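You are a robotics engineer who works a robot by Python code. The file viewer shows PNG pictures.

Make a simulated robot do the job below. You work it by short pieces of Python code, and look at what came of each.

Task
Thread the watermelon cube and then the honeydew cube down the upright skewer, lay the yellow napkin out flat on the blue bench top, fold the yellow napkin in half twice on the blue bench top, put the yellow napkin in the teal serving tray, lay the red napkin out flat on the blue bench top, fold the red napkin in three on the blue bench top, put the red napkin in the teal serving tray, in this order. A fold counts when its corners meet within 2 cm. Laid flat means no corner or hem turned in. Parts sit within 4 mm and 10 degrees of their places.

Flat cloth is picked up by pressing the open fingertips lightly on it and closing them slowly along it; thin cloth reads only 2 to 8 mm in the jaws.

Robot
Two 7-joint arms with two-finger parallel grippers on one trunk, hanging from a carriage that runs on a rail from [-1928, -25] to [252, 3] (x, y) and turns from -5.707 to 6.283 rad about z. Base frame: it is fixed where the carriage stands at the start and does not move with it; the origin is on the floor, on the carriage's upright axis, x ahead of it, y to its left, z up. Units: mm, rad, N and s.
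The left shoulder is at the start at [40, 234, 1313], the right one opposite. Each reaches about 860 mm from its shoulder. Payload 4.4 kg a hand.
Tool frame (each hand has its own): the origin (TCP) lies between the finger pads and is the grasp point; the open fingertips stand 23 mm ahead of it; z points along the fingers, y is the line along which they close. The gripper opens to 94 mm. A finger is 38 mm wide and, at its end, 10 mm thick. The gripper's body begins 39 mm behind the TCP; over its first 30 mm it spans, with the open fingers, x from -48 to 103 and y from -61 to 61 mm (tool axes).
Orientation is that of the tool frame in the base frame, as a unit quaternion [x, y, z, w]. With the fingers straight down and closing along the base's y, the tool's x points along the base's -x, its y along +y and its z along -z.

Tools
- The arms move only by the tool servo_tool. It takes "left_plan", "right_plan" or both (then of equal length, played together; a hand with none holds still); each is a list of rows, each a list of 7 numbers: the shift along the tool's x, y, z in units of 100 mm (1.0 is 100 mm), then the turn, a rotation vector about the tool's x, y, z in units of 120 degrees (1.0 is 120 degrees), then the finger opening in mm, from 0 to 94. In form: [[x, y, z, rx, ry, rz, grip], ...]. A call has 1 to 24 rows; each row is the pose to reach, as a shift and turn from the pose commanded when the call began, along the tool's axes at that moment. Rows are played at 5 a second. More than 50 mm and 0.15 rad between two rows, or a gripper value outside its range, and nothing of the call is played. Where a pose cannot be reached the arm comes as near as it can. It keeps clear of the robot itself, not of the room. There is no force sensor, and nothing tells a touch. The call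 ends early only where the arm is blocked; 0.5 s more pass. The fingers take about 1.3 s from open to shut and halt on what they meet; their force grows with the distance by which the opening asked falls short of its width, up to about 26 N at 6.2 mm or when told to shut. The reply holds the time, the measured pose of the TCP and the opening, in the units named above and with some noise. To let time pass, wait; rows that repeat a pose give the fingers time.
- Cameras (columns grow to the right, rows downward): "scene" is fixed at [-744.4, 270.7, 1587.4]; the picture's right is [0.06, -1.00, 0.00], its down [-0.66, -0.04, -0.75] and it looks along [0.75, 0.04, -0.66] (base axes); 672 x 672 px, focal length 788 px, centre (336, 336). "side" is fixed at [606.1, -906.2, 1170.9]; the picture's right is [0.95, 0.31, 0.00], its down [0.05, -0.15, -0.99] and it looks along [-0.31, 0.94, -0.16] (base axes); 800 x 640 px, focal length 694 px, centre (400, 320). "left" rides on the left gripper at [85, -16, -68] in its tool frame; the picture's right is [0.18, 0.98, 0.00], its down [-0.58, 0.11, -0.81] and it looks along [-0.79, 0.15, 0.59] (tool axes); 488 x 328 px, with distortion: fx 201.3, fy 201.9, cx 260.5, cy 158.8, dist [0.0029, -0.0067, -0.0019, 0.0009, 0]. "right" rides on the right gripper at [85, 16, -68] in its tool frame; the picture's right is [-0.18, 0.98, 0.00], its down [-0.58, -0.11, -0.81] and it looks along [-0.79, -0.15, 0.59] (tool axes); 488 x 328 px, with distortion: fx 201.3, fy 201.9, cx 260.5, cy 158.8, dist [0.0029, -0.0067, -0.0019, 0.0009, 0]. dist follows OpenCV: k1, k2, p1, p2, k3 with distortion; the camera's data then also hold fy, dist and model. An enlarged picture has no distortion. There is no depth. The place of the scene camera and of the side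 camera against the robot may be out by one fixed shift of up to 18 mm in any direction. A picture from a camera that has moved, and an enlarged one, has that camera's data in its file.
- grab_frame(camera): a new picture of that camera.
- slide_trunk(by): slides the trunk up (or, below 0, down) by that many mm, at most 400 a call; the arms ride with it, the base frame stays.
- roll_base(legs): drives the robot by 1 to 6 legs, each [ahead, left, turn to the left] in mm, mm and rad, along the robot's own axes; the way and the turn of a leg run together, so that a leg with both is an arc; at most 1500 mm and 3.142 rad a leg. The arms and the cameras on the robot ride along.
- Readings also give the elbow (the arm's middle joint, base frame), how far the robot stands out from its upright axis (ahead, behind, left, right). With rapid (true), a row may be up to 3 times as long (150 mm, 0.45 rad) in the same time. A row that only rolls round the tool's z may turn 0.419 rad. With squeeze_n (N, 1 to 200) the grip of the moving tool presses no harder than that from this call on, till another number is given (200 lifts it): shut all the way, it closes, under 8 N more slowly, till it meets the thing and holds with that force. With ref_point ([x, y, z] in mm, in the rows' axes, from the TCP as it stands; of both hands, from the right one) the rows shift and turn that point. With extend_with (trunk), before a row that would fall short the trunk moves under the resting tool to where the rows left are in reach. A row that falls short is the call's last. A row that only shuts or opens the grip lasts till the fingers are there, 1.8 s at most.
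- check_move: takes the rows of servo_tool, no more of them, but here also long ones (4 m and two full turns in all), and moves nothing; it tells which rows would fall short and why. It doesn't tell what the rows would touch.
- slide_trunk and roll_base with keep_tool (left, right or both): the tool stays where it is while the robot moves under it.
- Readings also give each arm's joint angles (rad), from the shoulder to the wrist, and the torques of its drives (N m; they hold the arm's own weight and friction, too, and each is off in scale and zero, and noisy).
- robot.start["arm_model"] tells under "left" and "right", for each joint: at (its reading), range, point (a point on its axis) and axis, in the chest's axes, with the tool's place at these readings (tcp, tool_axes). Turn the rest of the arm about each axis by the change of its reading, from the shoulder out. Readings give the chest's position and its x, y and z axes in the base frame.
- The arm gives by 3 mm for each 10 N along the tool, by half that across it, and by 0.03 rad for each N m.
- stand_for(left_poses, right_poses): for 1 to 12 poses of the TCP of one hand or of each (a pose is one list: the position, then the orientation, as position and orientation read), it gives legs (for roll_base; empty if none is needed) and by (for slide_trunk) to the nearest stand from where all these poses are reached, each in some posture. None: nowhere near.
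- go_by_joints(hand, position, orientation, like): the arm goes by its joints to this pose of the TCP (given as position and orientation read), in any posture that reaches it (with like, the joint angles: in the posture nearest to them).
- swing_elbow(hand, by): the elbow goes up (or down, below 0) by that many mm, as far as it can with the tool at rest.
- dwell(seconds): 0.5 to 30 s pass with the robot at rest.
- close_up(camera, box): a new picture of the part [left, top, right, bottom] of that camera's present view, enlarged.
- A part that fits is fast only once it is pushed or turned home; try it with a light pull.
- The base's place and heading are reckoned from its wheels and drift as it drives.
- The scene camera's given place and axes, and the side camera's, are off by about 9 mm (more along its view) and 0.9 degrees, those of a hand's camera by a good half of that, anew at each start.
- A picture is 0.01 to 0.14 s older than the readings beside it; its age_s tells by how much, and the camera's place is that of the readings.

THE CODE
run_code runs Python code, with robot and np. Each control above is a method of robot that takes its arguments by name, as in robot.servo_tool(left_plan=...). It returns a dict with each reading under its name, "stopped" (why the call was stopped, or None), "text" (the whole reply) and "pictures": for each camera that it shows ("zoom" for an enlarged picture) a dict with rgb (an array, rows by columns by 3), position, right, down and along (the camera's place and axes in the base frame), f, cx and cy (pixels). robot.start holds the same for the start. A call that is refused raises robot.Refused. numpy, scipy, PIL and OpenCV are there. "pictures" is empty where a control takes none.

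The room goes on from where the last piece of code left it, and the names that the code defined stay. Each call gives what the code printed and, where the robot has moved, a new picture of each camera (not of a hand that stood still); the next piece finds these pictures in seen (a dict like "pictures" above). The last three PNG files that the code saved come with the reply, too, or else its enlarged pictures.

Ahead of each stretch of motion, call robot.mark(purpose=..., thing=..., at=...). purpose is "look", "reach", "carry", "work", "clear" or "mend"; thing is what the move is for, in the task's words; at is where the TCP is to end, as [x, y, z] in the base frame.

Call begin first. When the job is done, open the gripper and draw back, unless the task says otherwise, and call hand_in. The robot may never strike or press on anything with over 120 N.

Request:
begin()

```text
The code runs in /workdir/runs/start0.
time_s: 0.0
left_position: [432.1, 457.0, 1090.3]
left_orientation: [0.0, 1.0, 0.0, 0.0]
left_grip_width: 93.9
left_joint angles: [1.419, -0.36, 1.571, 1.92, 1.726, 1.569, 1.581]
left_joint torques: [17.52, -0.4, -7.44, 3.3, -0.03, 0.14, 0.01]
left_elbow: [396.1, 133.0, 1256.1]
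right_position: [625.1, -385.4, 1189.9]
right_orientation: [0.0, 1.0, 0.0, 0.002]
right_grip_width: 94.2
right_joint angles: [1.716, 0.824, -1.71, 1.25, -1.47, 1.571, -2.721]
right_joint torques: [22.22, -1.58, 8.63, -0.54, 0.03, -0.02, -0.03]
right_elbow: [318.2, -488.4, 1347.5]
trunk travel left (down, up): [-450.0, 320.0]
robot x, y, heading: [-0.5, -5.4, 0.004]
stands out: [676.0, 94.0, 518.0, 558.0]
chest position: [-0.3, -0.3, 1311.9]
chest axes: [[1.0, 0.0, 0.0], [0.0, 1.0, 0.0], [0.0, 0.0, 1.0]]
at 0 s; pictures: scene, right, left, side
```

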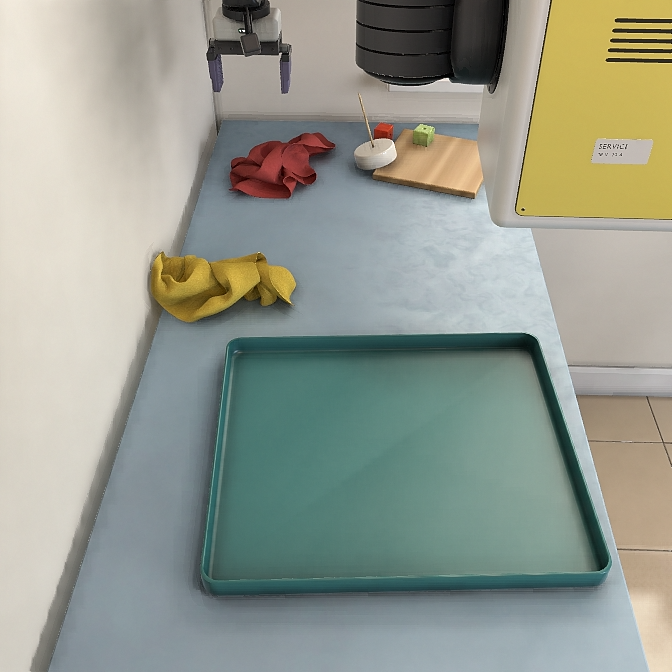

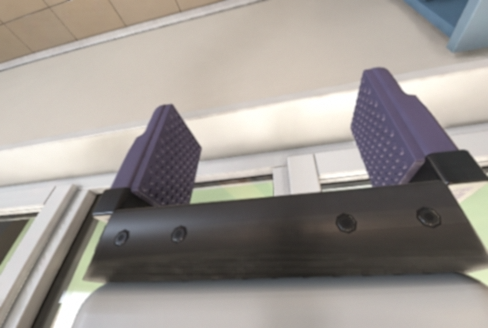

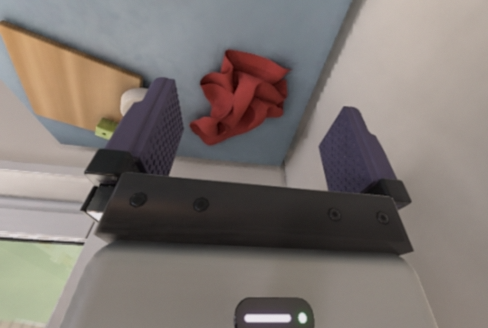

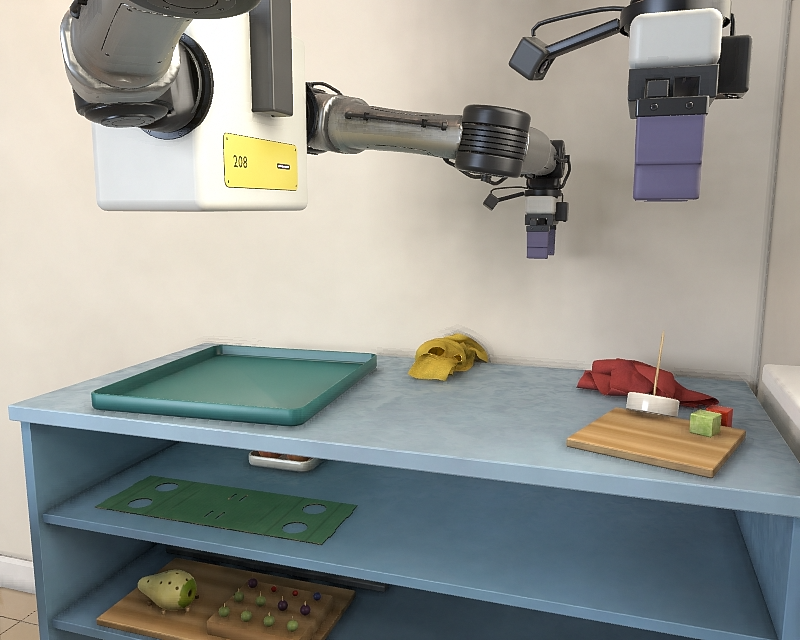

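```python
import json
from PIL import Image
print(robot.start.keys())
print(robot.start['arm_model'])
for k,v in robot.start['pictures'].items():
    print(k,{a:(b if a!='rgb' else b.shape) for a,b in v.items()})
z1=robot.close_up(camera='scene',box=[340,80,452,192])
z2=robot.close_up(camera='side',box=[610,320,750,460])
z3=robot.close_up(camera='left',box=[70,60,170,160])
print(z1['text'])
```

```text
dict_keys(['stopped', 'text', 'time_s', 'left_position', 'left_orientation', 'left_grip_width', 'left_joint angles', 'left_joint torques', 'left_elbow', 'right_position', 'right_orientation', 'right_grip_width', 'right_joint angles', 'right_joint torques', 'right_elbow', 'trunk travel left (down, up)', 'robot x, y, heading', 'stands out', 'chest position', 'chest axes', 'pictures', 'arm_model'])
{'left': {'at': [1.41808, -0.36006, 1.57097, 1.92056, 1.72543, 1.56853, 1.58092], 'range': [[-1.15192, 2.96706], [-0.40143, 2.56563], [-2.56563, 2.56563], [0.03491, 2.51327], [-2.86234, 2.86234], [-2.00713, 2.00713], [-3.00197, 3.00197]], 'point': [[40.0, 161.4, 0.0], [40.0, 234.4, 0.0], [143.9, 194.8, -16.0], [397.3, 131.7, -55.0], [429.3, 235.5, -59.9], [431.5, 456.9, -60.3], [431.6, 456.9, -115.3]], 'axis': [[0.0, -1.0, 0.0], [0.1521, 0.0, 0.9884], [-0.925, 0.3523, 0.1423], [0.1521, 0.0002, 0.9884], [-0.0101, -0.9999, 0.0018], [-0.9999, 0.0101, -0.0019], [-0.0019, -0.0004, 1.0]], 'slides': [False, False, False, False, False, False, False], 'tcp': [431.8, 456.9, -222.3], 'tool_axes': [[-1.0, 0.0, -0.0019], [0.0, 1.0, 0.0004], [0.0019, 0.0004, -1.0]]}, 'right': {'at': [1.71583, 0.82327, -1.70972, 1.24966, -1.46922, 1.5708, -2.72132], 'range': [[-1.15192, 2.96706], [-0.40143, 2.56563], [-2.56563, 2.56563], [0.03491, 2.51327], [-2.86234, 2.86234], [-2.00713, 2.00713], [-3.00197, 3.00197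]], 'point': [[40.0, -161.4, 0.0], [40.0, -234.3, 0.0], [115.6, -316.7, 11.1], [315.0, -487.9, 35.8], [422.8, -473.9, 39.1], [624.9, -383.7, 39.3], [625.0, -383.8, -15.7]], 'axis': [[0.0, -1.0, 0.0], [0.1446, 0.0, -0.9895], [0.6727, -0.7334, 0.0983], [-0.0428, 0.0941, 0.9946], [0.9132, 0.4074, 0.0007], [-0.4074, 0.9132, -0.0019], [0.0015, -0.0015, -1.0]], 'slides': [False, False, False, False, False, False, False], 'tcp': [625.2, -384.0, -122.7], 'tool_axes': [[-1.0, 0.0006, -0.0015], [0.0006, 1.0, -0.0015], [0.0015, -0.0015, -1.0]]}}
scene {'position': array([-744.4,  270.7, 1587.4]), 'right': array([ 0.0577, -0.9983,  0.    ]), 'down': array([-0.6629, -0.0383, -0.7478]), 'along': array([ 0.7465,  0.0431, -0.664 ]), 'f': 788.0, 'cx': 336.0, 'cy': 336.0, 'age_s': 0.126, 'rgb': (672, 672, 3)}
right {'position': array([ 538.5, -366.9, 1260.2]), 'right': array([ 0.1863,  0.9825, -0.001 ]), 'down': array([ 0.5792, -0.1091,  0.8078]), 'along': array([ 0.7936, -0.1511, -0.5894]), 'f': 201.3, 'cx': 260.5, 'cy': 158.8, 'fy': 201.9, 'dist': array([ 0.0029, -0.0067, -0.0019,  0.0009,  0.    ]), 'model': 'radial', 'age_s': 0.129, 'rgb': (328, 488, 3)}
left {'position': array([ 347.1,  441.5, 1157.2]), 'right': array([-0.1842,  0.9829, -0.0014]), 'down': array([0.5786, 0.1095, 0.8082]), 'along': array([ 0.7946,  0.148 , -0.5888]), 'f': 201.3, 'cx': 260.5, 'cy': 158.8, 'fy': 201.9, 'dist': array([ 0.0029, -0.0067, -0.0019,  0.0009,  0.    ]), 'model': 'radial', 'age_s': 0.131, 'rgb': (328, 488, 3)}
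side {'position': array([ 606.1, -906.2, 1170.9]), 'right': array([0.9493, 0.3144, 0.    ]), 'down': array([ 0.0503, -0.1519, -0.9871]), 'along': array([-0.3104,  0.937 , -0.16  ]), 'f': 694.2, 'cx': 400.0, 'cy': 320.0, 'age_s': 0.119, 'rgb': (640, 800, 3)}
6.00 times; it has an f, cx and cy of its own
at 0 s; pictures: 002_zoom.png, 003_zoom.png, 004_zoom.png
```

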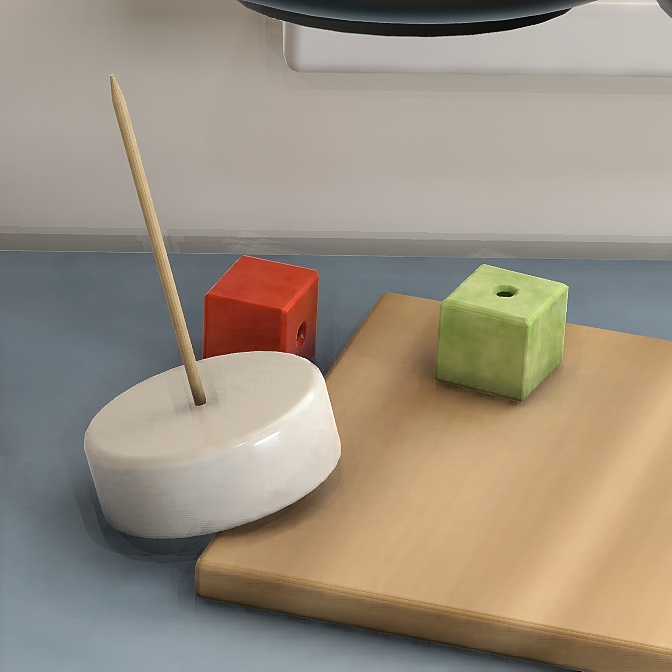

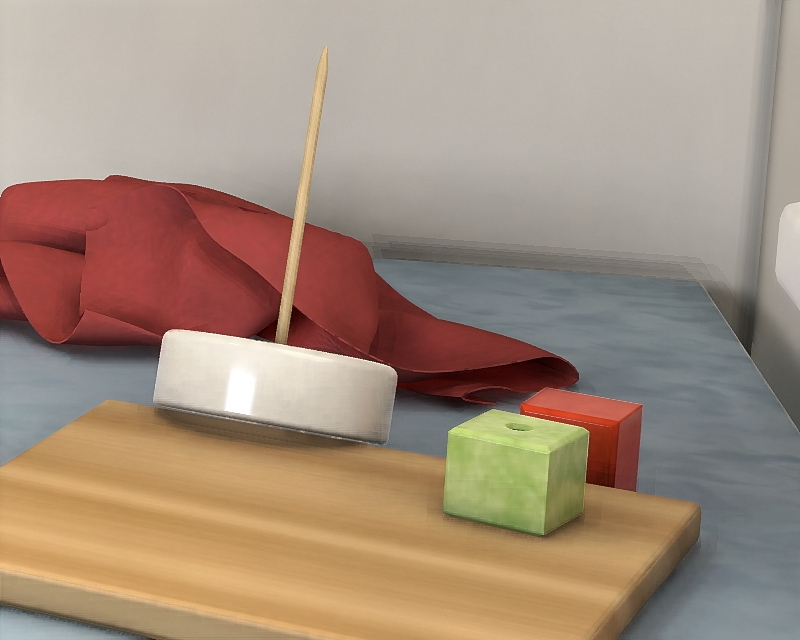

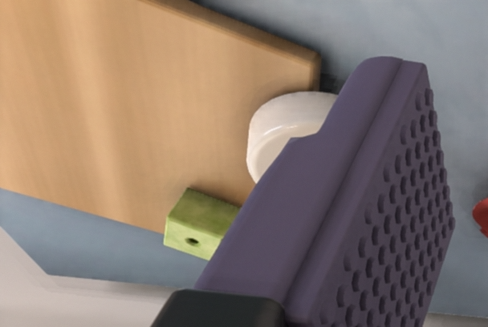

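```python
import cv2
from scipy.spatial.transform import Rotation as Rot
np.set_printoptions(precision=1,suppress=True,linewidth=160)
def ray(p,u,v):
    f=p['f']; fy=p.get('fy',f)
    if 'dist' in p:
        K=np.array([[f,0,p['cx']],[0,fy,p['cy']],[0,0,1.]])
        x,y=cv2.undistortPoints(np.array([[[u,v]]],float),K,np.array(p['dist'],float))[0,0]
    else:
        x=(u-p['cx'])/f;y=(v-p['cy'])/fy
    d=np.array(p['along'])+x*np.array(p['right'])+y*np.array(p['down'])
    return np.array(p['position'],float),d/np.linalg.norm(d)
def onz(p,u,v,z):
    o,d=ray(p,u,v); return o+d*(z-o[2])/d[2]
def proj(p,X):
    X=np.atleast_2d(np.array(X,float))-p['position']
    c=np.stack([X@p['right'],X@p['down'],X@p['along']],1)
    f=p['f']; fy=p.get('fy',f)
    K=np.array([[f,0,p['cx']],[0,fy,p['cy']],[0,0,1.]])
    uv,_=cv2.projectPoints(c,np.zeros(3),np.zeros(3),K,np.array(p.get('dist',np.zeros(5)),float))
    return uv[:,0].squeeze()
def tri(*obs):
    A=np.zeros((3,3));b=np.zeros(3);rs=[]
    for p,u,v in obs:
        o,d=ray(p,u,v);M=np.eye(3)-np.outer(d,d);A+=M;b+=M@o;rs.append((o,M))
    X=np.linalg.solve(A,b)
    return X,np.array([np.linalg.norm(M@(X-o)) for o,M in rs])
S0=robot.start['pictures']
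Z1=z1['pictures']['zoom'];Z2=z2['pictures']['zoom'];Z3=z3['pictures']['zoom']
for n,a,b in [('tip',(112,74),(326,46)),('foot',(200,403),(281,343)),('ghole',(507,292),(519,427)),
  ('g top near',(527,324),(447,432)),('g top r',(569,286),(549,453)),('g top far',(482,264),(589,430)),('g top l',(440,302),(490,409)),
  ('board corner top',(197,563),(107,401)),('board corner2',(385,293),(700,504)),
  ('r near',(286,310),(521,403)),('r far',(245,256),(643,404)),('r l',(205,293),(546,388)),('r r',(319,270),(620,422))]:
    print(n,*tri((Z1,*a),(Z2,*b)))
for n,a,b in [('bench far corner',(219,121),(745,381)),('tray c1',(232,338),(374,354)),('tray c2',(533,335),(298,410)),('tray c3',(610,575),(93,394)),('tray c4',(203,583),(218,346))]:
    print(n,*tri((S0['scene'],*a),(S0['side'],*b)))
```

```text
tip [661.  310.6 960.4] [10.1 10.1]
foot [649.7 280.5 855.3] [10.9 10.9]
ghole [720.1 179.8 860.4] [9.8 9.8]
g top near [698.4 173.7 859.2] [9. 9.]
g top r [727.3 158.8 859. ] [9.4 9.4]
g top far [741.9 187.4 859.3] [9.8 9.8]
g top l [713.3 202.1 859.6] [9.8 9.8]
board corner top [591.  279.6 829.4] [10. 10.]
board corner2 [780.8 218.1 828.5] [10.1 10.1]
r near [727.9 252.9 848.3] [10.3 10.3]
r far [768.2 267.1 847.6] [10.4 10.4]
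r l [738.9 280.2 847.6] [9.8 9.8]
r r [758.1 241.7 847.8] [10. 10.]
bench far corner [835.1 618.2 810.8] [12.7 12.7]
tray c1 [ 84.4 469.5 850.8] [9.6 9.6]
tray c2 [114.3  44.2 850.1] [9. 9.]
tray c3 [-267.5   18.   852. ] [12.5 12.5]
tray c4 [-295.4  444.4  848.3] [14.4 14.4]
at 0 s; pictures: none, as the robot has not moved
```

```python
c1=robot.close_up(camera='scene',box=[195,0,307,112])['pictures']['zoom']
c2=robot.close_up(camera='side',box=[470,160,604,267])['pictures']['zoom']
c3=robot.close_up(camera='side',box=[490,0,770,224])['pictures']['zoom']
for c in (c1,c2,c3): print({a:(b if a!='rgb' else b.shape) for a,b in c.items()})
```

```text
{'position': array([-744.4,  270.7, 1587.4]), 'right': array([ 0.1, -1. ,  0. ]), 'down': array([-0.7, -0. , -0.7]), 'along': array([ 0.7,  0. , -0.7]), 'f': 4727.7, 'cx': 846.0, 'cy': 2016.0, 'age_s': 0.126, 'rgb': (672, 672, 3)}
{'position': array([ 606.1, -906.2, 1170.9]), 'right': array([0.9, 0.3, 0. ]), 'down': array([ 0.1, -0.2, -1. ]), 'along': array([-0.3,  0.9, -0.2]), 'f': 4144.6, 'cx': -417.9, 'cy': 955.8, 'age_s': 0.119, 'rgb': (640, 800, 3)}
{'position': array([ 606.1, -906.2, 1170.9]), 'right': array([0.9, 0.3, 0. ]), 'down': array([ 0.1, -0.2, -1. ]), 'along': array([-0.3,  0.9, -0.2]), 'f': 1983.5, 'cx': -257.1, 'cy': 914.3, 'age_s': 0.119, 'rgb': (640, 800, 3)}
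at 0 s; pictures: 005_zoom.png, 006_zoom.png, 007_zoom.png
```

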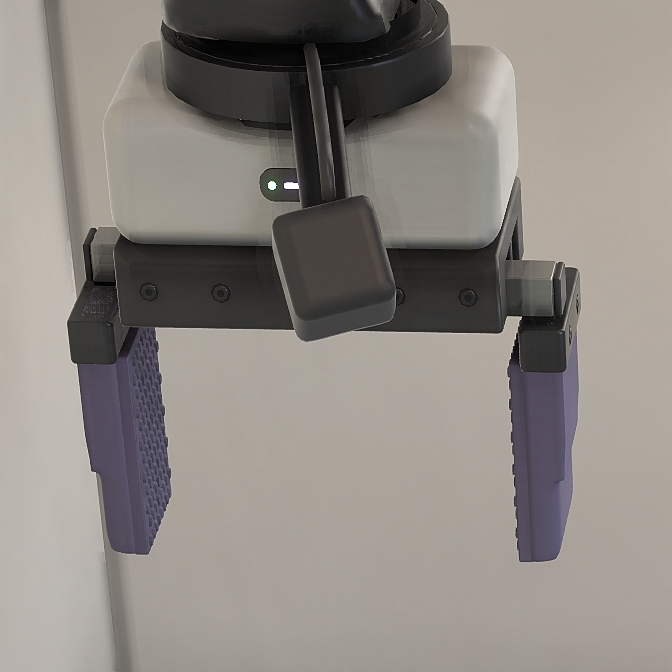

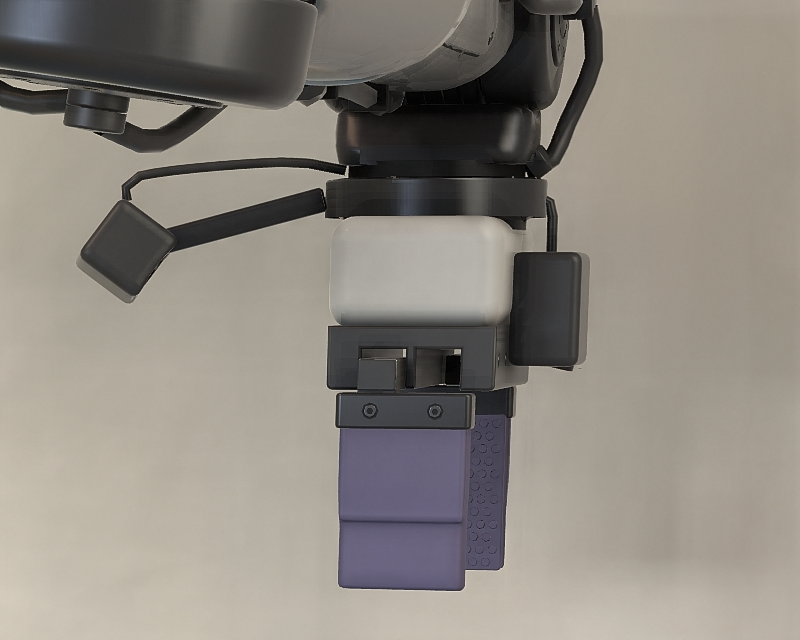

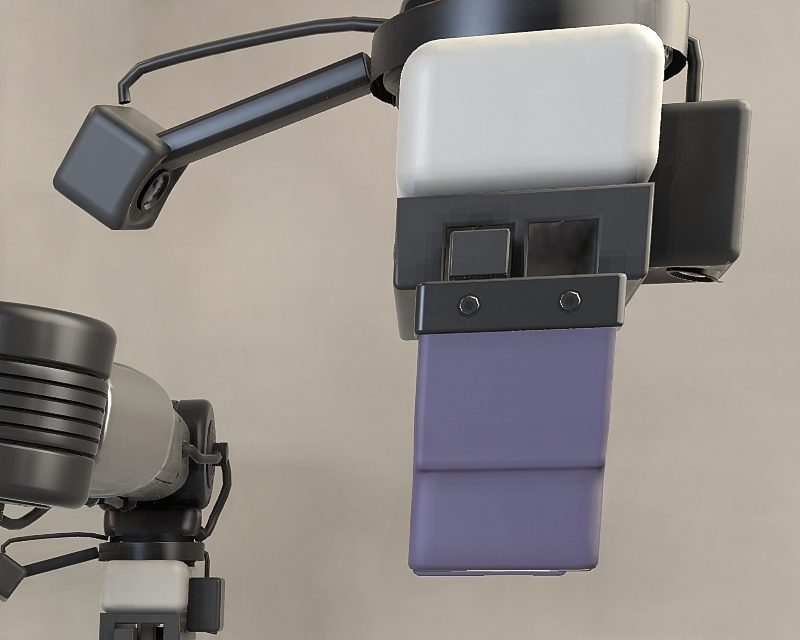

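```python
y1=robot.close_up(camera='scene',box=[140,200,310,370])['pictures']['zoom']
y2=robot.close_up(camera='side',box=[385,305,519,412])['pictures']['zoom']
r1=robot.close_up(camera='scene',box=[215,100,345,230])['pictures']['zoom']
```

```text
at 0 s; pictures: 008_zoom.png, 009_zoom.png, 010_zoom.png
```

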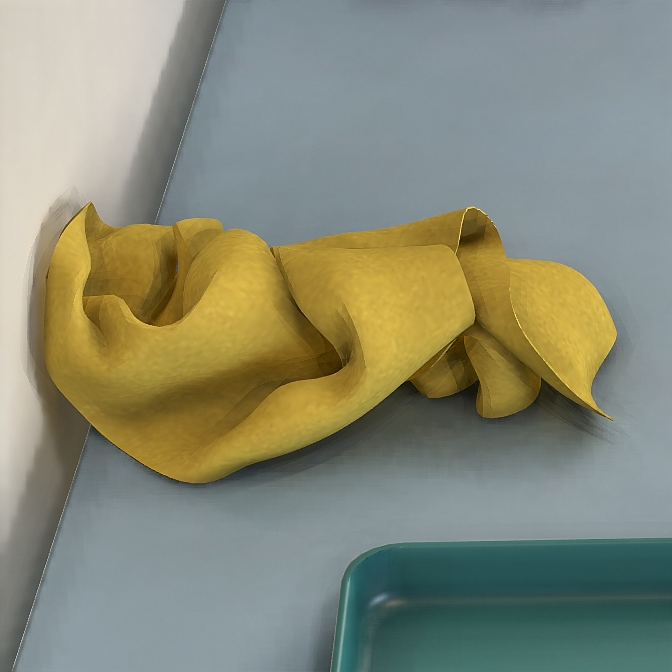

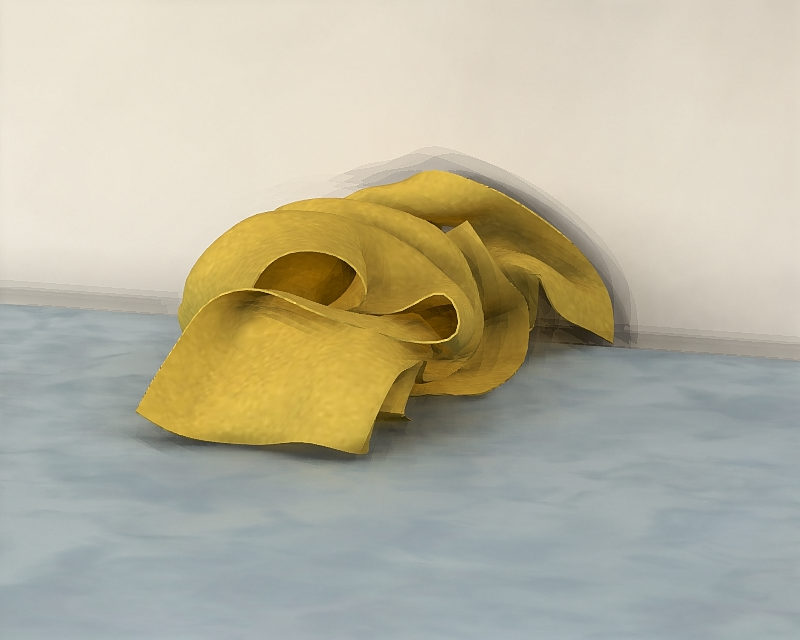

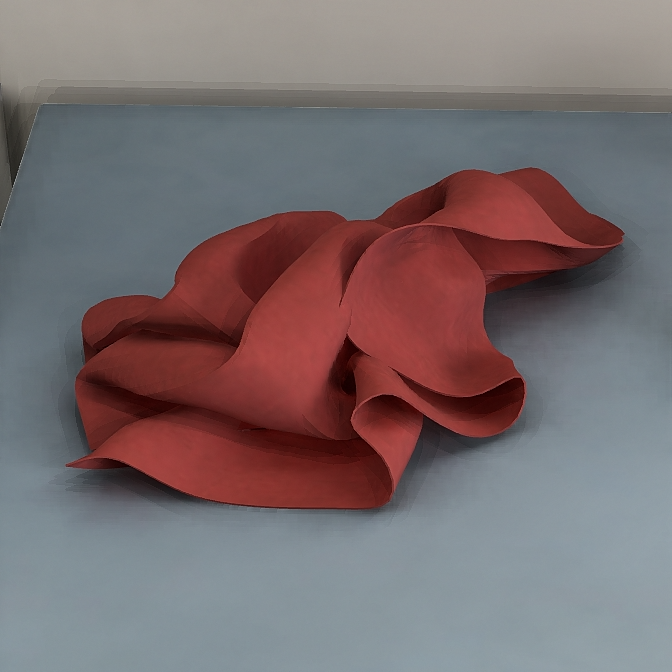

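```python
import time
from scipy.optimize import least_squares
def pose(r,h): return np.array(r[h+'_position'],float),Rot.from_quat(r[h+'_orientation']).as_matrix()
def tp(r,h,x):
    p,R=pose(r,h); return p+R@np.array(x,float)
CORR={k:np.zeros(6) for k in ('scene','side','left','right')}
def cc(p,name,c=None):
    c=CORR[name] if c is None else c
    A=np.stack([p['right'],p['down'],p['along']],1).astype(float)
    U,_,Vt=np.linalg.svd(A);A=U@Vt
    q=dict(p); q['position']=np.array(p['position'])+A@c[:3]
    B=A@Rot.from_rotvec(c[3:]/1000).as_matrix()
    q['right'],q['down'],q['along']=B.T
    return q
R0=robot.start
OBS=[]  # (cam, pic, u, v, landmark name or xyz, sigma px)
OBS+=[('scene',c1,129,554,tp(R0,'left',(18.5,52,22.5)),4),('scene',c1,538,562,tp(R0,'left',(18.5,-52,22.5)),4),
 ('side',c2,338,588,tp(R0,'left',(19,-57,23)),3),('side',c2,465,590,tp(R0,'left',(-19,-57,23)),3),('side',c2,504,570,tp(R0,'left',(-19,47,23)),3),
 ('side',c3,409,570,tp(R0,'right',(19,-57,23)),5),('side',c3,598,569,tp(R0,'right',(-19,-57,23)),5)]
for n,a,b in [('tip',(112,74),(326,46)),('foot',(200,403),(281,343)),('gh',(507,292),(519,427)),
  ('g1',(527,324),(447,432)),('g2',(569,286),(549,453)),('g3',(482,264),(589,430)),('g4',(440,302),(490,409)),
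  ('b1',(197,563),(107,401)),('b2',(385,293),(700,504)),
  ('r1',(286,310),(521,403)),('r3',(245,256),(643,404)),('r4',(205,293),(546,388)),('r2',(319,270),(620,422))]:
    OBS+=[('scene',Z1,*a,n,2),('side',Z2,*b,n,2)]
OBS+=[('scene',y1,613,420,'yc1',2),('side',y2,137,410,'yc1',2),('left',Z3,192,241,'gh',2),('left',Z3,320,55,'b1',3)]
t1=robot.close_up(camera='side',box=[0,330,200,490])['pictures']['zoom']
t2=robot.close_up(camera='scene',box=[160,500,320,660])['pictures']['zoom']
t3=robot.close_up(camera='side',box=[230,320,400,456])['pictures']['zoom']
```

```text
at 0 s; pictures: 011_zoom.png, 012_zoom.png, 013_zoom.png
```

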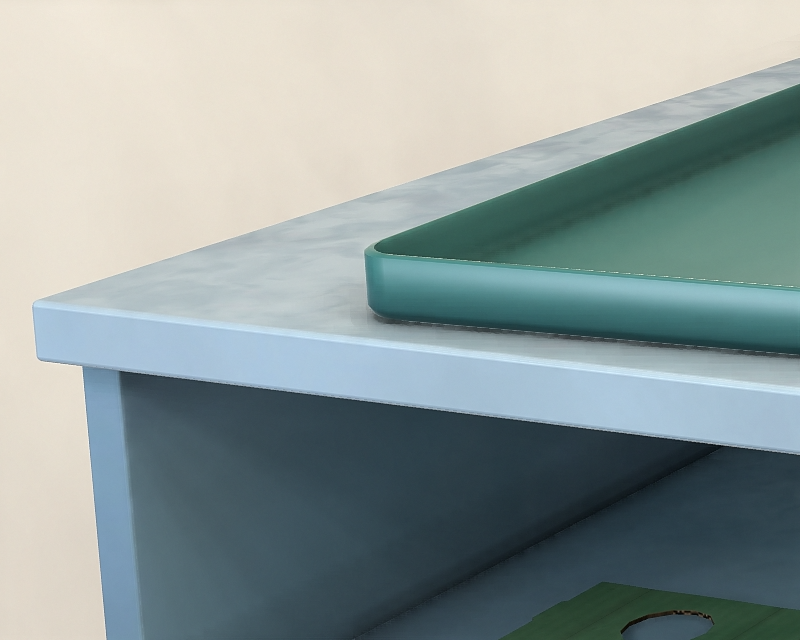

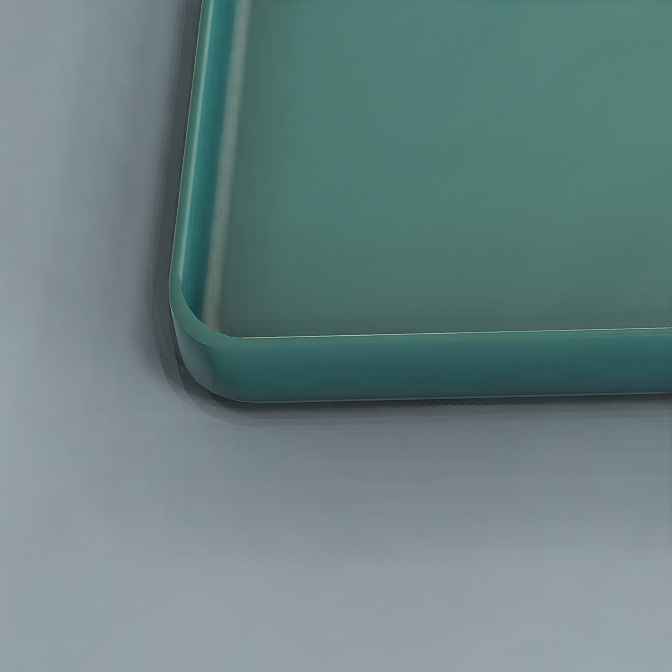

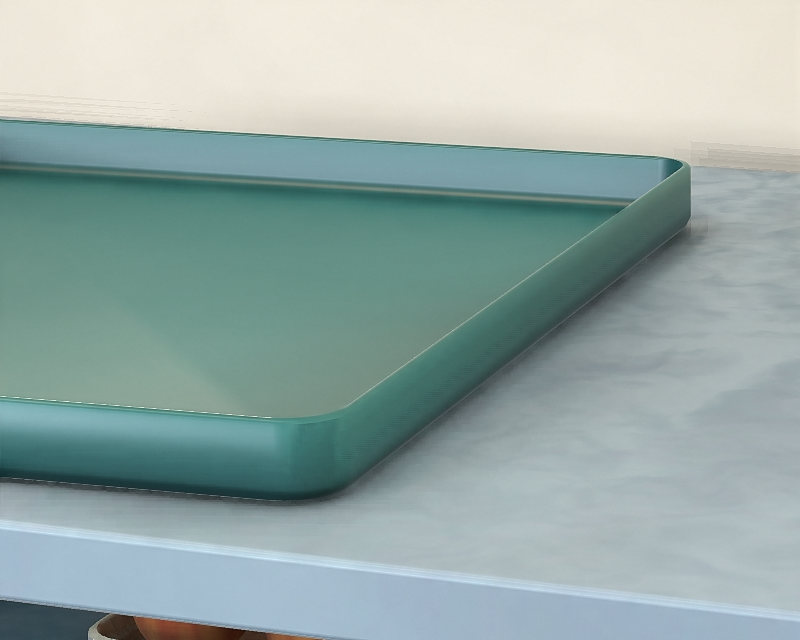

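```python
LINES=[('side',t1,35,302,'y0'),('side',t1,799,392,'y0'),('side',t3,0,522,'y0'),('side',t3,799,612,'y0'),('side',S0['side'],799,497,'y0'),
('scene',S0['scene'],649,671,'y0'),('scene',S0['scene'],575,397,'y0'),
('scene',S0['scene'],52,671,'y1'),('scene',y1,13,670,'y1'),('scene',y1,227,0,'y1'),('scene',r1,40,104,'y1'),('scene',r1,0,232,'y1'),
('side',y2,0,304,'y1'),('side',y2,799,360,'y1'),('side',Z2,380,260,'y1'),('side',Z2,699,278,'y1'),
('scene',r1,40,104,'x1'),('scene',r1,671,113,'x1'),('scene',Z1,0,251,'x1'),('scene',Z1,671,262,'x1'),('side',Z2,699,278,'x1'),('side',Z2,799,428,'x1'),
('side',t1,35,302,'x0'),('side',t1,799,59,'x0'),('left',S0['left'],283,166,'x1'),('left',S0['left'],283,166,'y1'),('left',S0['left'],353,0,'y1'),('left',Z3,50,275,'x1'),('left',Z3,50,275,'y0')]
def fastproj(q,X):
    X=np.array(X)-q['position']; z=X@q['along']; x=X@q['right']/z; y=X@q['down']/z
    if 'dist' in q:
        k1,k2,p1,p2,_=q['dist']; r2=x*x+y*y; s=1+k1*r2+k2*r2*r2
        x,y=x*s+2*p1*x*y+p2*(r2+2*x*x),y*s+p1*(r2+2*y*y)+2*p2*x*y
    return np.array([q['f']*x+q['cx'],q.get('fy',q['f'])*y+q['cy']])
CAMS=['scene','side','left','right']
def BA(OBS,LINES,extra=None,verbose=True):
    names=sorted({o[4] for o in OBS if isinstance(o[4],str)})
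    L0=[]
    for n in names:
        ob=[(cc(o[1],o[0]),o[2],o[3]) for o in OBS if isinstance(o[4],str) and o[4]==n]
        L0.append(tri(*ob)[0])
    x0=np.concatenate([np.concatenate([CORR[c] for c in CAMS]),[816,0,-450,835,-30,618],np.ravel(L0)])
    def res(x,det=False):
        C={c:x[6*i:6*i+6] for i,c in enumerate(CAMS)}; zb,psi,bx0,bx1,by0,by1=x[24:30]
        L={n:x[30+3*i:33+3*i] for i,n in enumerate(names)}
        r=[];cache={}
        def g(p,c):
            if id(p) not in cache: cache[id(p)]=cc(p,c,C[c])
            return cache[id(p)]
        for c,p,u,v,l,s in OBS:
            e=(fastproj(g(p,c),L[l] if isinstance(l,str) else l)-(u,v)); r+=list(e/s)
            if det and np.abs(e/s).max()>2: print('  obs',c,u,v,l,e)
        ca,sa=np.cos(psi/1000),np.sin(psi/1000)
        for c,p,u,v,l in LINES:
            q=g(p,c); o,d=ray(q,u,v)
            if l[0]=='x': P=np.array([ca,sa,0])*{'x0':bx0,'x1':bx1}[l]+[0,0,zb]; t=np.array([-sa,ca,0])
            else: P=np.array([-sa,ca,0])*{'y0':by0,'y1':by1}[l]+[0,0,zb]; t=np.array([ca,sa,0])
            n=np.cross(t,P-o); n/=np.linalg.norm(n); e=(n@d)*q['f']
            s=1.0 if q['f']<1000 and c in('scene','side') else 2.0
            r.append(e/s)
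            if det and abs(e/s)>2: print('  line',c,u,v,l,round(e,1))
        for c in CAMS:
            sg=np.array([10,10,12,10,10,10.]) if c in('scene','side') else np.array([3,3,3,6,6,6.])
            r+=list(C[c]/sg)
        if extra: r+=list(extra(L,zb))
        if det: return C,L,x[24:30]
        return np.array(r)
    s=least_squares(res,x0,loss='soft_l1',f_scale=2)
    C,L,B=res(s.x,True)
    if verbose:
        print('cost',s.cost,'bench',B)
        for c in CAMS: print(c,C[c])
        for n in names: print(n,L[n])
    return C,L,B
C,L,B=BA(OBS,LINES)
CORR.update(C)
```

```text
cost 16.799978166029184 bench [ 820.    15.1 -412.6  833.6  -16.   577.1]
scene [ 2.9 -5.3 11.2  6.   5.1  6.9]
side [  5.9   8.6   0.6  -1.  -11.8  -3. ]
left [-3.9  1.8 -0.2  1.9 -4.8  2.9]
right [-0.  0.  0. -0.  0.  0.]
b1 [588.  265.7 833.3]
b2 [775.  203.7 833.8]
foot [645.7 266.2 859.4]
g1 [694.5 160.2 863.3]
g2 [723.  145.3 863.3]
g3 [737.  173.7 863.8]
g4 [708.9 188.3 863.9]
gh [715.8 166.2 864.7]
r1 [722.8 238.4 853. ]
r2 [752.5 227.3 852.7]
r3 [762.2 252.3 852.7]
r4 [733.3 265.4 852.6]
tip [655.9 296.3 963.4]
yc1 [187.  377.1 833.6]
at 0 s; pictures: none, as the robot has not moved
```

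```python
AM=robot.start['arm_model']
def rodr(a,t):
    K=np.array([[0,-a[2],a[1]],[a[2],0,-a[0]],[-a[1],a[0],0]]); return np.eye(3)+np.sin(t)*K+(1-np.cos(t))*K@K
ARM={}
for h in ('left','right'):
    m=AM[h]; ax=np.array(m['axis'],float); ax/=np.linalg.norm(ax,axis=1)[:,None]
    T=np.array(m['tool_axes'],float).T; U,_,Vt=np.linalg.svd(T)
    ARM[h]=dict(at=np.array(m['at']),rg=np.array(m['range']),pt=np.array(m['point'],float),ax=ax,tcp=np.array(m['tcp'],float),R=U@Vt)
def fk(h,q):
    m=ARM[h];R=np.eye(3);t=np.zeros(3);P=[];A=[]
    for i in range(7):
        P.append(R@m['pt'][i]+t);A.append(R@m['ax'][i])
        Ri=rodr(m['ax'][i],q[i]-m['at'][i]); t=R@(m['pt'][i]-Ri@m['pt'][i])+t; R=R@Ri
    return R@m['tcp']+t,R@m['R'],np.array(P),np.array(A)
def ik(h,p,R,q0,ch,it=60,null=0.0):
    cp,cR=ch; p=cR.T@(np.array(p)-cp); R=cR.T@R; q=np.array(q0,float); rg=ARM[h]['rg']; mid=rg.mean(1); hw=(rg[:,1]-rg[:,0])/2
    for k in range(it):
        x,Rx,P,A=fk(h,q)
        e=np.concatenate([(p-x)/300,Rot.from_matrix(R@Rx.T).as_rotvec()])
        J=np.vstack([np.cross(A,x-P).T/300,A.T])
        Ji=J.T@np.linalg.inv(J@J.T+1e-4*np.eye(6)); dq=Ji@e
        if null and k<it-8:
            s=(q-mid)/hw; dq+=(np.eye(7)-Ji@J)@(-null*s**5/hw)
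        n=np.abs(dq).max()
        if n>0.3: dq*=0.3/n
        q=np.clip(q+dq,rg[:,0],rg[:,1])
        if n<1e-4: break
    x,Rx,P,A=fk(h,q)
    err=np.linalg.norm(p-x)+300*np.linalg.norm(Rot.from_matrix(R@Rx.T).as_rotvec())
    return q,err,np.minimum(q-rg[:,0],rg[:,1]-q).min(),cR@P[3]+cp
def Rz(a): return Rot.from_euler('z',a,degrees=True).as_matrix()
def ori(yaw,pitch,roll=0):
    # fingers point along heading yaw, pitch deg below level; camera on top (pitch<90) / on the +heading side (pitch=90)
    a,t=np.radians([yaw,pitch]); f=np.array([np.cos(a),np.sin(a),0]);u=np.array([0,0,1.])
    z=f*np.cos(t)-u*np.sin(t); x=f*np.sin(t)+u*np.cos(t)
    return np.stack([x,np.cross(z,x),z],1)@Rz(roll)
def chest(x,hd,z): return np.array([x,0,z],float),Rz(hd)
def trial(h,ch,seq,q0=None):
    q=ARM[h]['at'] if q0 is None else q0
    for n,p,R in seq:
        q,e,mg,el=ik(h,p,R,q,ch,it=120,null=0.5)
        print(f'  {n:8s} err {e:5.1f} margin {mg:.2f}',np.array2string(q,precision=2),'elbow',el)
    return q
def best(h,ch,p,R,n=12):
    rg=ARM[h]['rg'];out=[];rs=np.random.RandomState(0)
    for i in range(n):
        q,e,mg,el=ik(h,p,R,rs.uniform(rg[:,0],rg[:,1]),ch,it=100,null=0.5)
        if e<1 and not any(np.abs(q-o[0]).max()<0.3 for o in out): out.append((q,mg,el))
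    for q,mg,el in sorted(out,key=lambda o:-o[1]): print(f'   m {mg:.2f}',np.array2string(q,precision=2),el)
seq=[('stand',(640,250,865),ori(72,54)),('stand2',(650,275,853),ori(72,37)),('wgrasp',(748,260,851),ori(70,115)),('wtop',(645,275,1005),ori(70,25)),('wdown',(645,275,874),ori(70,25)),('ggrasp',(710,155,865),ori(62,40)),('gtop',(645,275,1005),ori(62,40))]
for ch in [chest(240,90,1312),chest(240,60,1312),chest(240,90,1400)]:
    print(ch[0],ch[1][:,0])
    for n,p,R in seq[1:5]:
        print(n);best('right',ch,p,R)
```

```text
[ 240.    0. 1312.] [0. 1. 0.]
stand2
   m 0.40 [-0.15  1.26 -1.04  2.11 -0.64 -1.1  -1.08] [ 822.2   34.6 1169.9]
   m 0.40 [-0.62  1.03 -0.39  2.11 -0.61 -0.9  -1.41] [ 788.4  -55.7 1129.3]
   m 0.40 [-0.74  0.72 -0.08  2.11 -0.48 -0.72 -1.82] [ 719.9 -126.7 1081.6]
   m 0.36 [-0.18  1.25 -1.01  2.11  2.5   1.1   2.05] [ 821.6   31.2 1168.7]
   m 0.18 [-0.47 -0.22  0.63  2.11  0.51 -0.75  2.63] [ 409.2 -105.1  971.5]
   m 0.16 [ 2.8   1.93  2.33  2.11 -0.64 -1.05 -1.16] [ 816.6    9.3 1160. ]
   m 0.12 [ 1.02 -0.28  2.44  2.11  0.32 -1.65  0.99] [ 388.6  339.2 1101.4]
wgrasp
   m 0.84 [ 0.62  1.37 -1.43  1.67 -1.57  1.15  0.58] [ 835.6  103.5 1230.3]
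   m 0.44 [ 0.42  1.36 -1.2   1.67  1.54 -1.2  -2.57] [ 834.9   93.7 1220.7]
   m 0.43 [ 0.15  1.33 -0.86  1.67  1.48 -1.28 -2.57] [ 832.1   77.4 1203.3]
   m 0.36 [ 1.16 -0.04  2.07  1.67  1.62  1.21 -1.32] [ 485.4  377.4 1147. ]
   m 0.33 [ 1.1  -0.07  2.01  1.67 -1.48 -1.28  1.83] [ 476.5  369.6 1131.5]
wtop
   m 0.01 [ 2.75  1.64  2.38  2.5  -0.69 -1.39 -1.08] [ 846.4   42.5 1259.7]
   m 0.01 [ 1.16 -0.35  2.36  2.5   0.45 -1.93  1.22] [ 367.3  360.1 1146.8]
   m 0.01 [ 0.01  1.52 -1.19  2.5   2.45  1.41  2.09] [ 846.8   52.3 1263.9]
   m 0.01 [-0.12  1.52 -1.05  2.5  -0.69 -1.41 -1.06] [ 846.7   49.7 1262.8]
   m 0.01 [-0.88  0.62  0.21  2.5  -0.4  -0.83 -2.03] [ 697.9 -172.3 1097.2]
wdown
   m 0.40 [-0.34  1.18 -0.85  2.11  2.27  1.21  2.08] [ 811.     4.4 1148.9]
   m 0.40 [-0.23  1.21 -0.99  2.11 -0.86 -1.25 -1.02] [ 814.9   20.6 1154.4]
   m 0.39 [-0.76  0.59 -0.04  2.11 -0.83 -0.65 -1.64] [ 683.1 -152.6 1066. ]
   m 0.18 [ 2.78  1.97  2.31  2.11 -0.88 -1.2  -1.07] [ 810.     0.9 1147.7]
   m 0.05 [ 0.96 -0.35  2.43  2.11  0.6  -1.72  1.08] [ 364.8  319.7 1086.1]
[ 240.    0. 1312.] [0.5 0.9 0. ]
stand2
   m 0.60 [ 0.37  0.86 -1.2   1.92 -0.28 -0.82 -1.79] [ 745.7 -121.5 1067.6]
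   m 0.27 [-0.21 -0.13  0.14  1.92  0.31 -0.85  2.62] [401.7 -99.8 941.6]
   m 0.05 [ 0.6   0.89 -1.51  1.92  2.81  0.87  1.58] [ 772.8  -89.3 1099.6]
wgrasp
   m 0.58 [ 1.11  0.69 -1.74  1.28 -1.6   1.42  0.44] [ 786.1   47.3 1170.8]
   m 0.30 [ 1.08  0.69 -1.68  1.28  1.51 -1.45 -2.7 ] [ 784.5   42.7 1163.3]
   m 0.06 [ 0.62 -0.34  0.82  1.28 -0.97 -1.85  2.33] [ 487.1  166.6 1031.7]
   m 0.05 [ 1.4  -0.35  2.3   1.28  1.04  1.02 -0.84] [ 546.   274.5 1229.3]
   m 0.02 [ 0.68 -0.38  0.94  1.28  2.07  1.79 -0.85] [ 481.1  181.8 1045.5]
wtop
   m 0.23 [ 0.4   0.97 -1.06  2.29 -0.28 -1.03 -1.83] [ 768.9 -138.4 1101.1]
   m 0.23 [-0.18 -0.15  0.11  2.29  0.27 -1.02  2.74] [397.4 -88.  942. ]
   m 0.04 [ 0.65  1.02 -1.37  2.29  2.82  1.08  1.49] [ 795.  -113.1 1138.8]
wdown
   m 0.57 [ 0.41  0.87 -1.31  1.94 -0.63 -0.89 -1.48] [ 750.4 -119.4 1072.8]
   m 0.57 [ 0.16  0.8  -0.98  1.94 -0.59 -0.77 -1.71] [ 710.7 -153.3 1038.5]
   m 0.34 [ 0.31  0.85 -1.19  1.94  2.52  0.84  1.58] [ 737.3 -132.7 1060.2]
   m 0.15 [-0.27 -0.11  0.11  1.94 -2.71  0.61 -0.57] [ 395.6 -122.2  944.4]
[ 240.    0. 1400.] [0. 1. 0.]
stand2
   m 0.70 [-0.15  1.06 -1.05  1.81 -0.77 -0.98 -1.02] [ 787.9   24.7 1193.6]
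   m 0.70 [-0.37  0.96 -0.71  1.81 -0.79 -0.86 -1.17] [ 769.7  -22.5 1176.3]
   m 0.59 [-0.56  0.74 -0.34  1.81 -0.76 -0.66 -1.47] [ 720.4  -86.2 1145.5]
   m 0.53 [-0.62  0.54 -0.1   1.81 -0.64 -0.5  -1.8 ] [ 663.3 -123.1 1119.1]
   m 0.50 [-0.31  1.   -0.81  1.81  2.36  0.9   2.02] [ 776.6   -8.1 1182. ]
   m 0.21 [-0.44 -0.19  0.6   1.81  0.65 -0.51  2.45] [ 421.9  -94.9 1053.2]
   m 0.11 [ 2.86  2.13  2.28  1.81 -0.78 -0.92 -1.1 ] [ 779.6   -0.7 1184.7]
   m 0.09 [ 0.83 -0.31  2.37  1.81  0.45 -1.46  0.99] [ 381.1  292.  1137.3]
wgrasp
   m 0.98 [ 0.57  1.19 -1.51  1.41 -1.55  1.03  0.48] [ 810.4  132.7 1259.9]
   m 0.37 [ 0.92 -0.04  2.01  1.41  1.77  1.24 -1.16] [ 489.   330.7 1162.4]
   m 0.34 [ 0.43  1.18 -1.3   1.41  1.52 -1.09 -2.66] [ 809.3  118.1 1248.7]
   m 0.34 [ 0.85 -0.06  1.91  1.41 -1.29 -1.32  2.01] [ 479.9  316.6 1145.6]
wtop
   m 0.26 [-0.26  1.3  -0.95  2.25  2.33  1.3   2.08] [ 827.9   25.2 1273.7]
   m 0.26 [-0.22  1.3  -1.    2.25 -0.81 -1.31 -1.05] [ 828.7   29.9 1275.4]
   m 0.26 [-0.78  0.93 -0.2   2.25 -0.82 -0.95 -1.42] [ 771.   -98.7 1215.8]
   m 0.26 [-0.82  0.65  0.01  2.25 -0.71 -0.73 -1.73] [ 700.9 -155.8 1173. ]
   m 0.20 [ 2.76  1.87  2.34  2.25 -0.82 -1.27 -1.09] [ 825.1   10.9 1268.4]
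   m 0.05 [ 1.03 -0.35  2.43  2.25  0.56 -1.79  1.12] [ 365.   335.4 1195. ]
wdown
   m 0.70 [-0.42  0.91 -0.69  1.81  2.09  0.99  2.1 ] [ 758.2  -36.9 1166.1]
   m 0.70 [-0.22  1.01 -0.99  1.81 -0.99 -1.13 -0.94] [ 777.9    8.4 1180.9]
   m 0.52 [-0.64  0.19  0.17  1.81 -0.93 -0.22 -1.85] [ 551.5 -153.1 1087. ]
   m 0.50 [-0.65  0.35  0.02  1.81 -1.12 -0.38 -1.53] [ 603.6 -148.4 1101.7]
   m 0.12 [ 2.85  2.16  2.26  1.81 -1.01 -1.08 -0.97] [ 772.3   -7.5 1176. ]
   m 0.05 [ 0.78 -0.35  2.37  1.81  0.7  -1.55  1.  ] [ 365.8  277.  1129.3]
at 0 s; pictures: none, as the robot has not moved
```

```python
sc=cc(S0['scene'],'scene');sd=cc(S0['side'],'side')
def vline(pa,ua,pb,ub):
    def plane(p,uv):
        o,d1=ray(p,*uv[0]);_,d2=ray(p,*uv[1]);n=np.cross(d1,d2);n/=np.linalg.norm(n);return n,n@o
    n1,a=plane(pa,ua);n2,b=plane(pb,ub)
    return [np.linalg.solve(np.array([n1,n2,[0,0,1]]),[a,b,z]) for z in (900,1300)]
print('wall corner',vline(cc(c1,'scene'),[(48,0),(118,672)],sd,[(783,100),(760,360)]))
print('sill',tri((cc(Z1,'scene'),287,25),(sd,765,366)),tri((cc(Z1,'scene'),290,70),(sd,762,388)))
print('trunk',tri((sc,500,226),(sd,100,210)), onz(sd,100,210,1150),onz(sd,200,211,1150),onz(sd,307,209,1150))
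for z in (1130,1150,1170): print(z,onz(sc,497,226,z))
print('board',onz(sc,474,193,833),onz(sd,712,472,833),onz(sd,567,438,833))
R1=cc(r1,'scene');ZZ2=cc(Z2,'side')
print('red tip',tri((R1,623,238),(ZZ2,579,378)), onz(R1,524,410,825),onz(R1,480,437,822),onz(R1,66,466,835),onz(R1,385,507,822))
a=robot.close_up(camera='side',box=[690,300,800,388])['pictures']['zoom']
b=robot.close_up(camera='right',box=[0,0,488,328])['pictures']['zoom']
```

```text
wall corner [array([850.1, 609.8, 900. ]), array([ 850.4,  607.7, 1300. ])]
sill (array([798.2, 241.2, 922.4]), array([3.6, 3.6])) (array([799.5, 238.3, 896.8]), array([5., 5.]))
trunk (array([-259.9,  135.1, 1204. ]), array([70.2, 70.2])) [-1179.5  1075.1  1150. ] [-556.2  768.8 1150. ] [-1065.3  2450.6  1150. ]
1130 [ -34.8  136.4 1130. ]
1150 [ -65.5  142.2 1150. ]
1170 [ -96.3  148.1 1170. ]
board [528.7  80.6 833. ] [712.5   9.8 833. ] [526.7  83.  833. ]
red tip (array([746.1, 346.1, 822.4]), array([14.3, 14.3])) [578.  371.7 825. ] [563.3 386.8 822. ] [514.5 529.5 835. ] [513.7 416.8 822. ]
at 0 s; pictures: 014_zoom.png, 015_zoom.png
```

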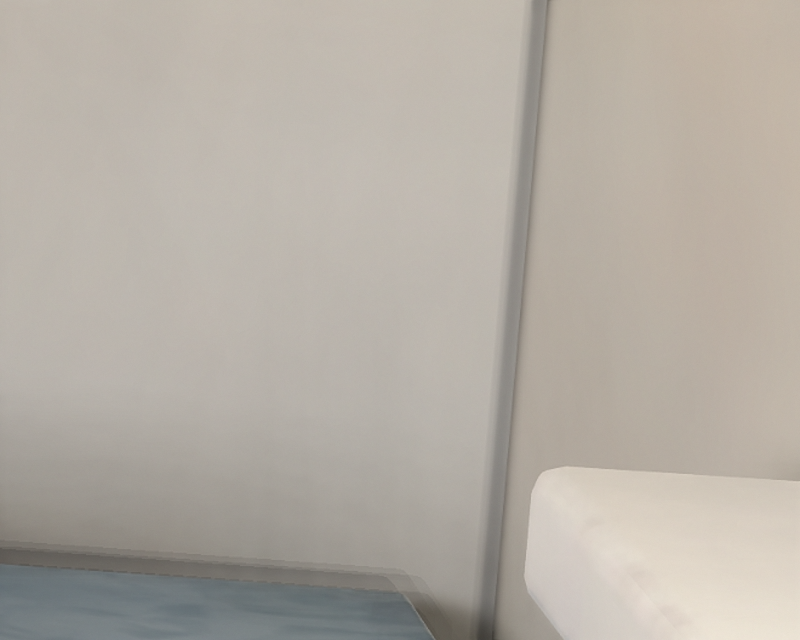

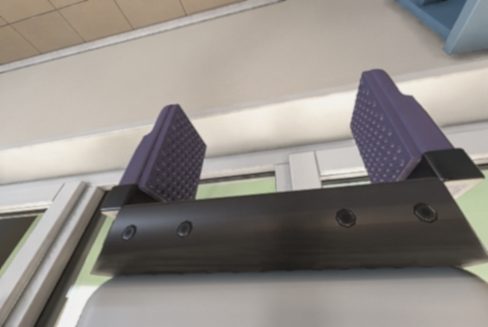

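```python
def wallclear(P):
    return min(850+0.015*(609-P[1])-P[0],609-0.015*(850-P[0])-P[1])
print('sill side view',[ray(cc(a,'side'),u,v) for u,v in [(526,575),(533,485)]])
print('sill',tri((cc(Z1,'scene'),285,62),(cc(a,'side'),526,575)),tri((cc(Z1,'scene'),284,22),(cc(a,'side'),535,480)))
for x in (60,120,180,240):
  for hd in (45,65,90):
    for z in (1312,1400):
        ch=chest(x,hd,z); q=np.array([0.5,1.0,-1.2,1.7,-0.5,-0.8,-1.5]); out=[]
        for n,p,R in [('stand',(640,250,865),ori(72,54)),('wtop',(645,275,1005),ori(55,25)),('wdown',(645,275,874),ori(55,25))]:
            q,e,mg,el=ik('right',p,R,q,ch,it=50,null=0.5); out.append(f'{n} e{e:.0f} m{mg:.2f} w{wallclear(el):.0f}')
        q,e,mg,el=ik('right',(748,260,851),ori(70,115),[0.6,1.2,-1.4,1.5,-1.5,1.1,0.5],ch,it=50,null=0.5); out.append(f'wg e{e:.0f} m{mg:.2f} w{wallclear(el):.0f}')
        print(x,hd,z,out)
```

```text
sill side view [(array([ 611.9, -905. , 1162.3]), array([ 0.2,  1. , -0.2])), (array([ 611.9, -905. , 1162.3]), array([ 0.2,  1. , -0.2]))]
sill (array([797.5, 240.9, 905.6]), array([0.2, 0.2])) (array([796.7, 242.2, 923. ]), array([2.6, 2.6]))
60 45 1312 ['stand e0 m0.70 w255', 'wtop e0 m0.72 w270', 'wdown e0 m1.04 w315', 'wg e72 m0.44 w317']
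60 45 1400 ['stand e0 m0.62 w280', 'wtop e0 m0.92 w303', 'wdown e0 m0.90 w368', 'wg e114 m0.35 w341']
60 65 1312 ['stand e0 m0.78 w216', 'wtop e0 m0.47 w220', 'wdown e0 m0.80 w252', 'wg e0 m0.47 w271']
60 65 1400 ['stand e0 m1.01 w235', 'wtop e0 m0.68 w244', 'wdown e0 m1.10 w297', 'wg e42 m0.30 w305']
60 90 1312 ['stand e0 m0.62 w189', 'wtop e0 m0.31 w192', 'wdown e0 m0.65 w196', 'wg e0 m0.75 w207']
60 90 1400 ['stand e0 m0.88 w202', 'wtop e0 m0.53 w190', 'wdown e0 m0.93 w224', 'wg e0 m0.59 w252']
120 45 1312 ['stand e0 m0.81 w205', 'wtop e0 m0.58 w220', 'wdown e0 m0.90 w267', 'wg e23 m0.00 w324']
120 45 1400 ['stand e0 m0.79 w231', 'wtop e0 m0.78 w254', 'wdown e0 m0.91 w315', 'wg e74 m0.41 w290']
120 65 1312 ['stand e0 m0.64 w163', 'wtop e0 m0.35 w167', 'wdown e0 m0.68 w204', 'wg e0 m0.56 w185']
120 65 1400 ['stand e0 m0.90 w185', 'wtop e0 m0.56 w194', 'wdown e0 m0.98 w247', 'wg e0 m0.32 w259']
120 90 1312 ['stand e0 m0.48 w130', 'wtop e0 m0.18 w129', 'wdown e0 m0.53 w143', 'wg e0 m0.80 w142']
120 90 1400 ['stand e0 m0.74 w146', 'wtop e0 m0.41 w134', 'wdown e0 m0.82 w174', 'wg e0 m0.88 w172']
180 45 1312 ['stand e0 m0.75 w159', 'wtop e0 m0.47 w174', 'wdown e0 m0.80 w225', 'wg e0 m0.48 w210']
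180 45 1400 ['stand e0 m0.89 w187', 'wtop e0 m0.68 w211', 'wdown e0 m0.89 w271', 'wg e33 m0.00 w299']
180 65 1312 ['stand e0 m0.52 w113', 'wtop e0 m0.25 w121', 'wdown e0 m0.59 w165', 'wg e0 m0.58 w119']
180 65 1400 ['stand e0 m0.78 w138', 'wtop e0 m0.47 w151', 'wdown e0 m0.89 w206', 'wg e0 m0.67 w163']
180 90 1312 ['stand e0 m0.36 w73', 'wtop e0 m0.07 w69', 'wdown e0 m0.44 w96', 'wg e0 m0.83 w81']
180 90 1400 ['stand e0 m0.63 w94', 'wtop e0 m0.31 w84', 'wdown e0 m0.75 w133', 'wg e0 m0.92 w107']
240 45 1312 ['stand e0 m0.64 w116', 'wtop e0 m0.39 w138', 'wdown e0 m0.72 w192', 'wg e0 m0.51 w133']
240 45 1400 ['stand e0 m0.90 w147', 'wtop e0 m0.60 w176', 'wdown e0 m0.85 w235', 'wg e0 m0.35 w215']
240 65 1312 ['stand e0 m0.44 w68', 'wtop e0 m0.18 w90', 'wdown e0 m0.53 w140', 'wg e0 m0.59 w59']
240 65 1400 ['stand e0 m0.70 w96', 'wtop e0 m0.41 w121', 'wdown e0 m0.83 w177', 'wg e0 m0.68 w98']
240 90 1312 ['stand e0 m0.27 w23', 'wtop e3 m0.00 w22', 'wdown e0 m0.38 w66', 'wg e0 m0.84 w22']
240 90 1400 ['stand e0 m0.55 w48', 'wtop e0 m0.25 w48', 'wdown e0 m0.69 w107', 'wg e0 m0.93 w47']
at 0 s; pictures: none, as the robot has not moved
```

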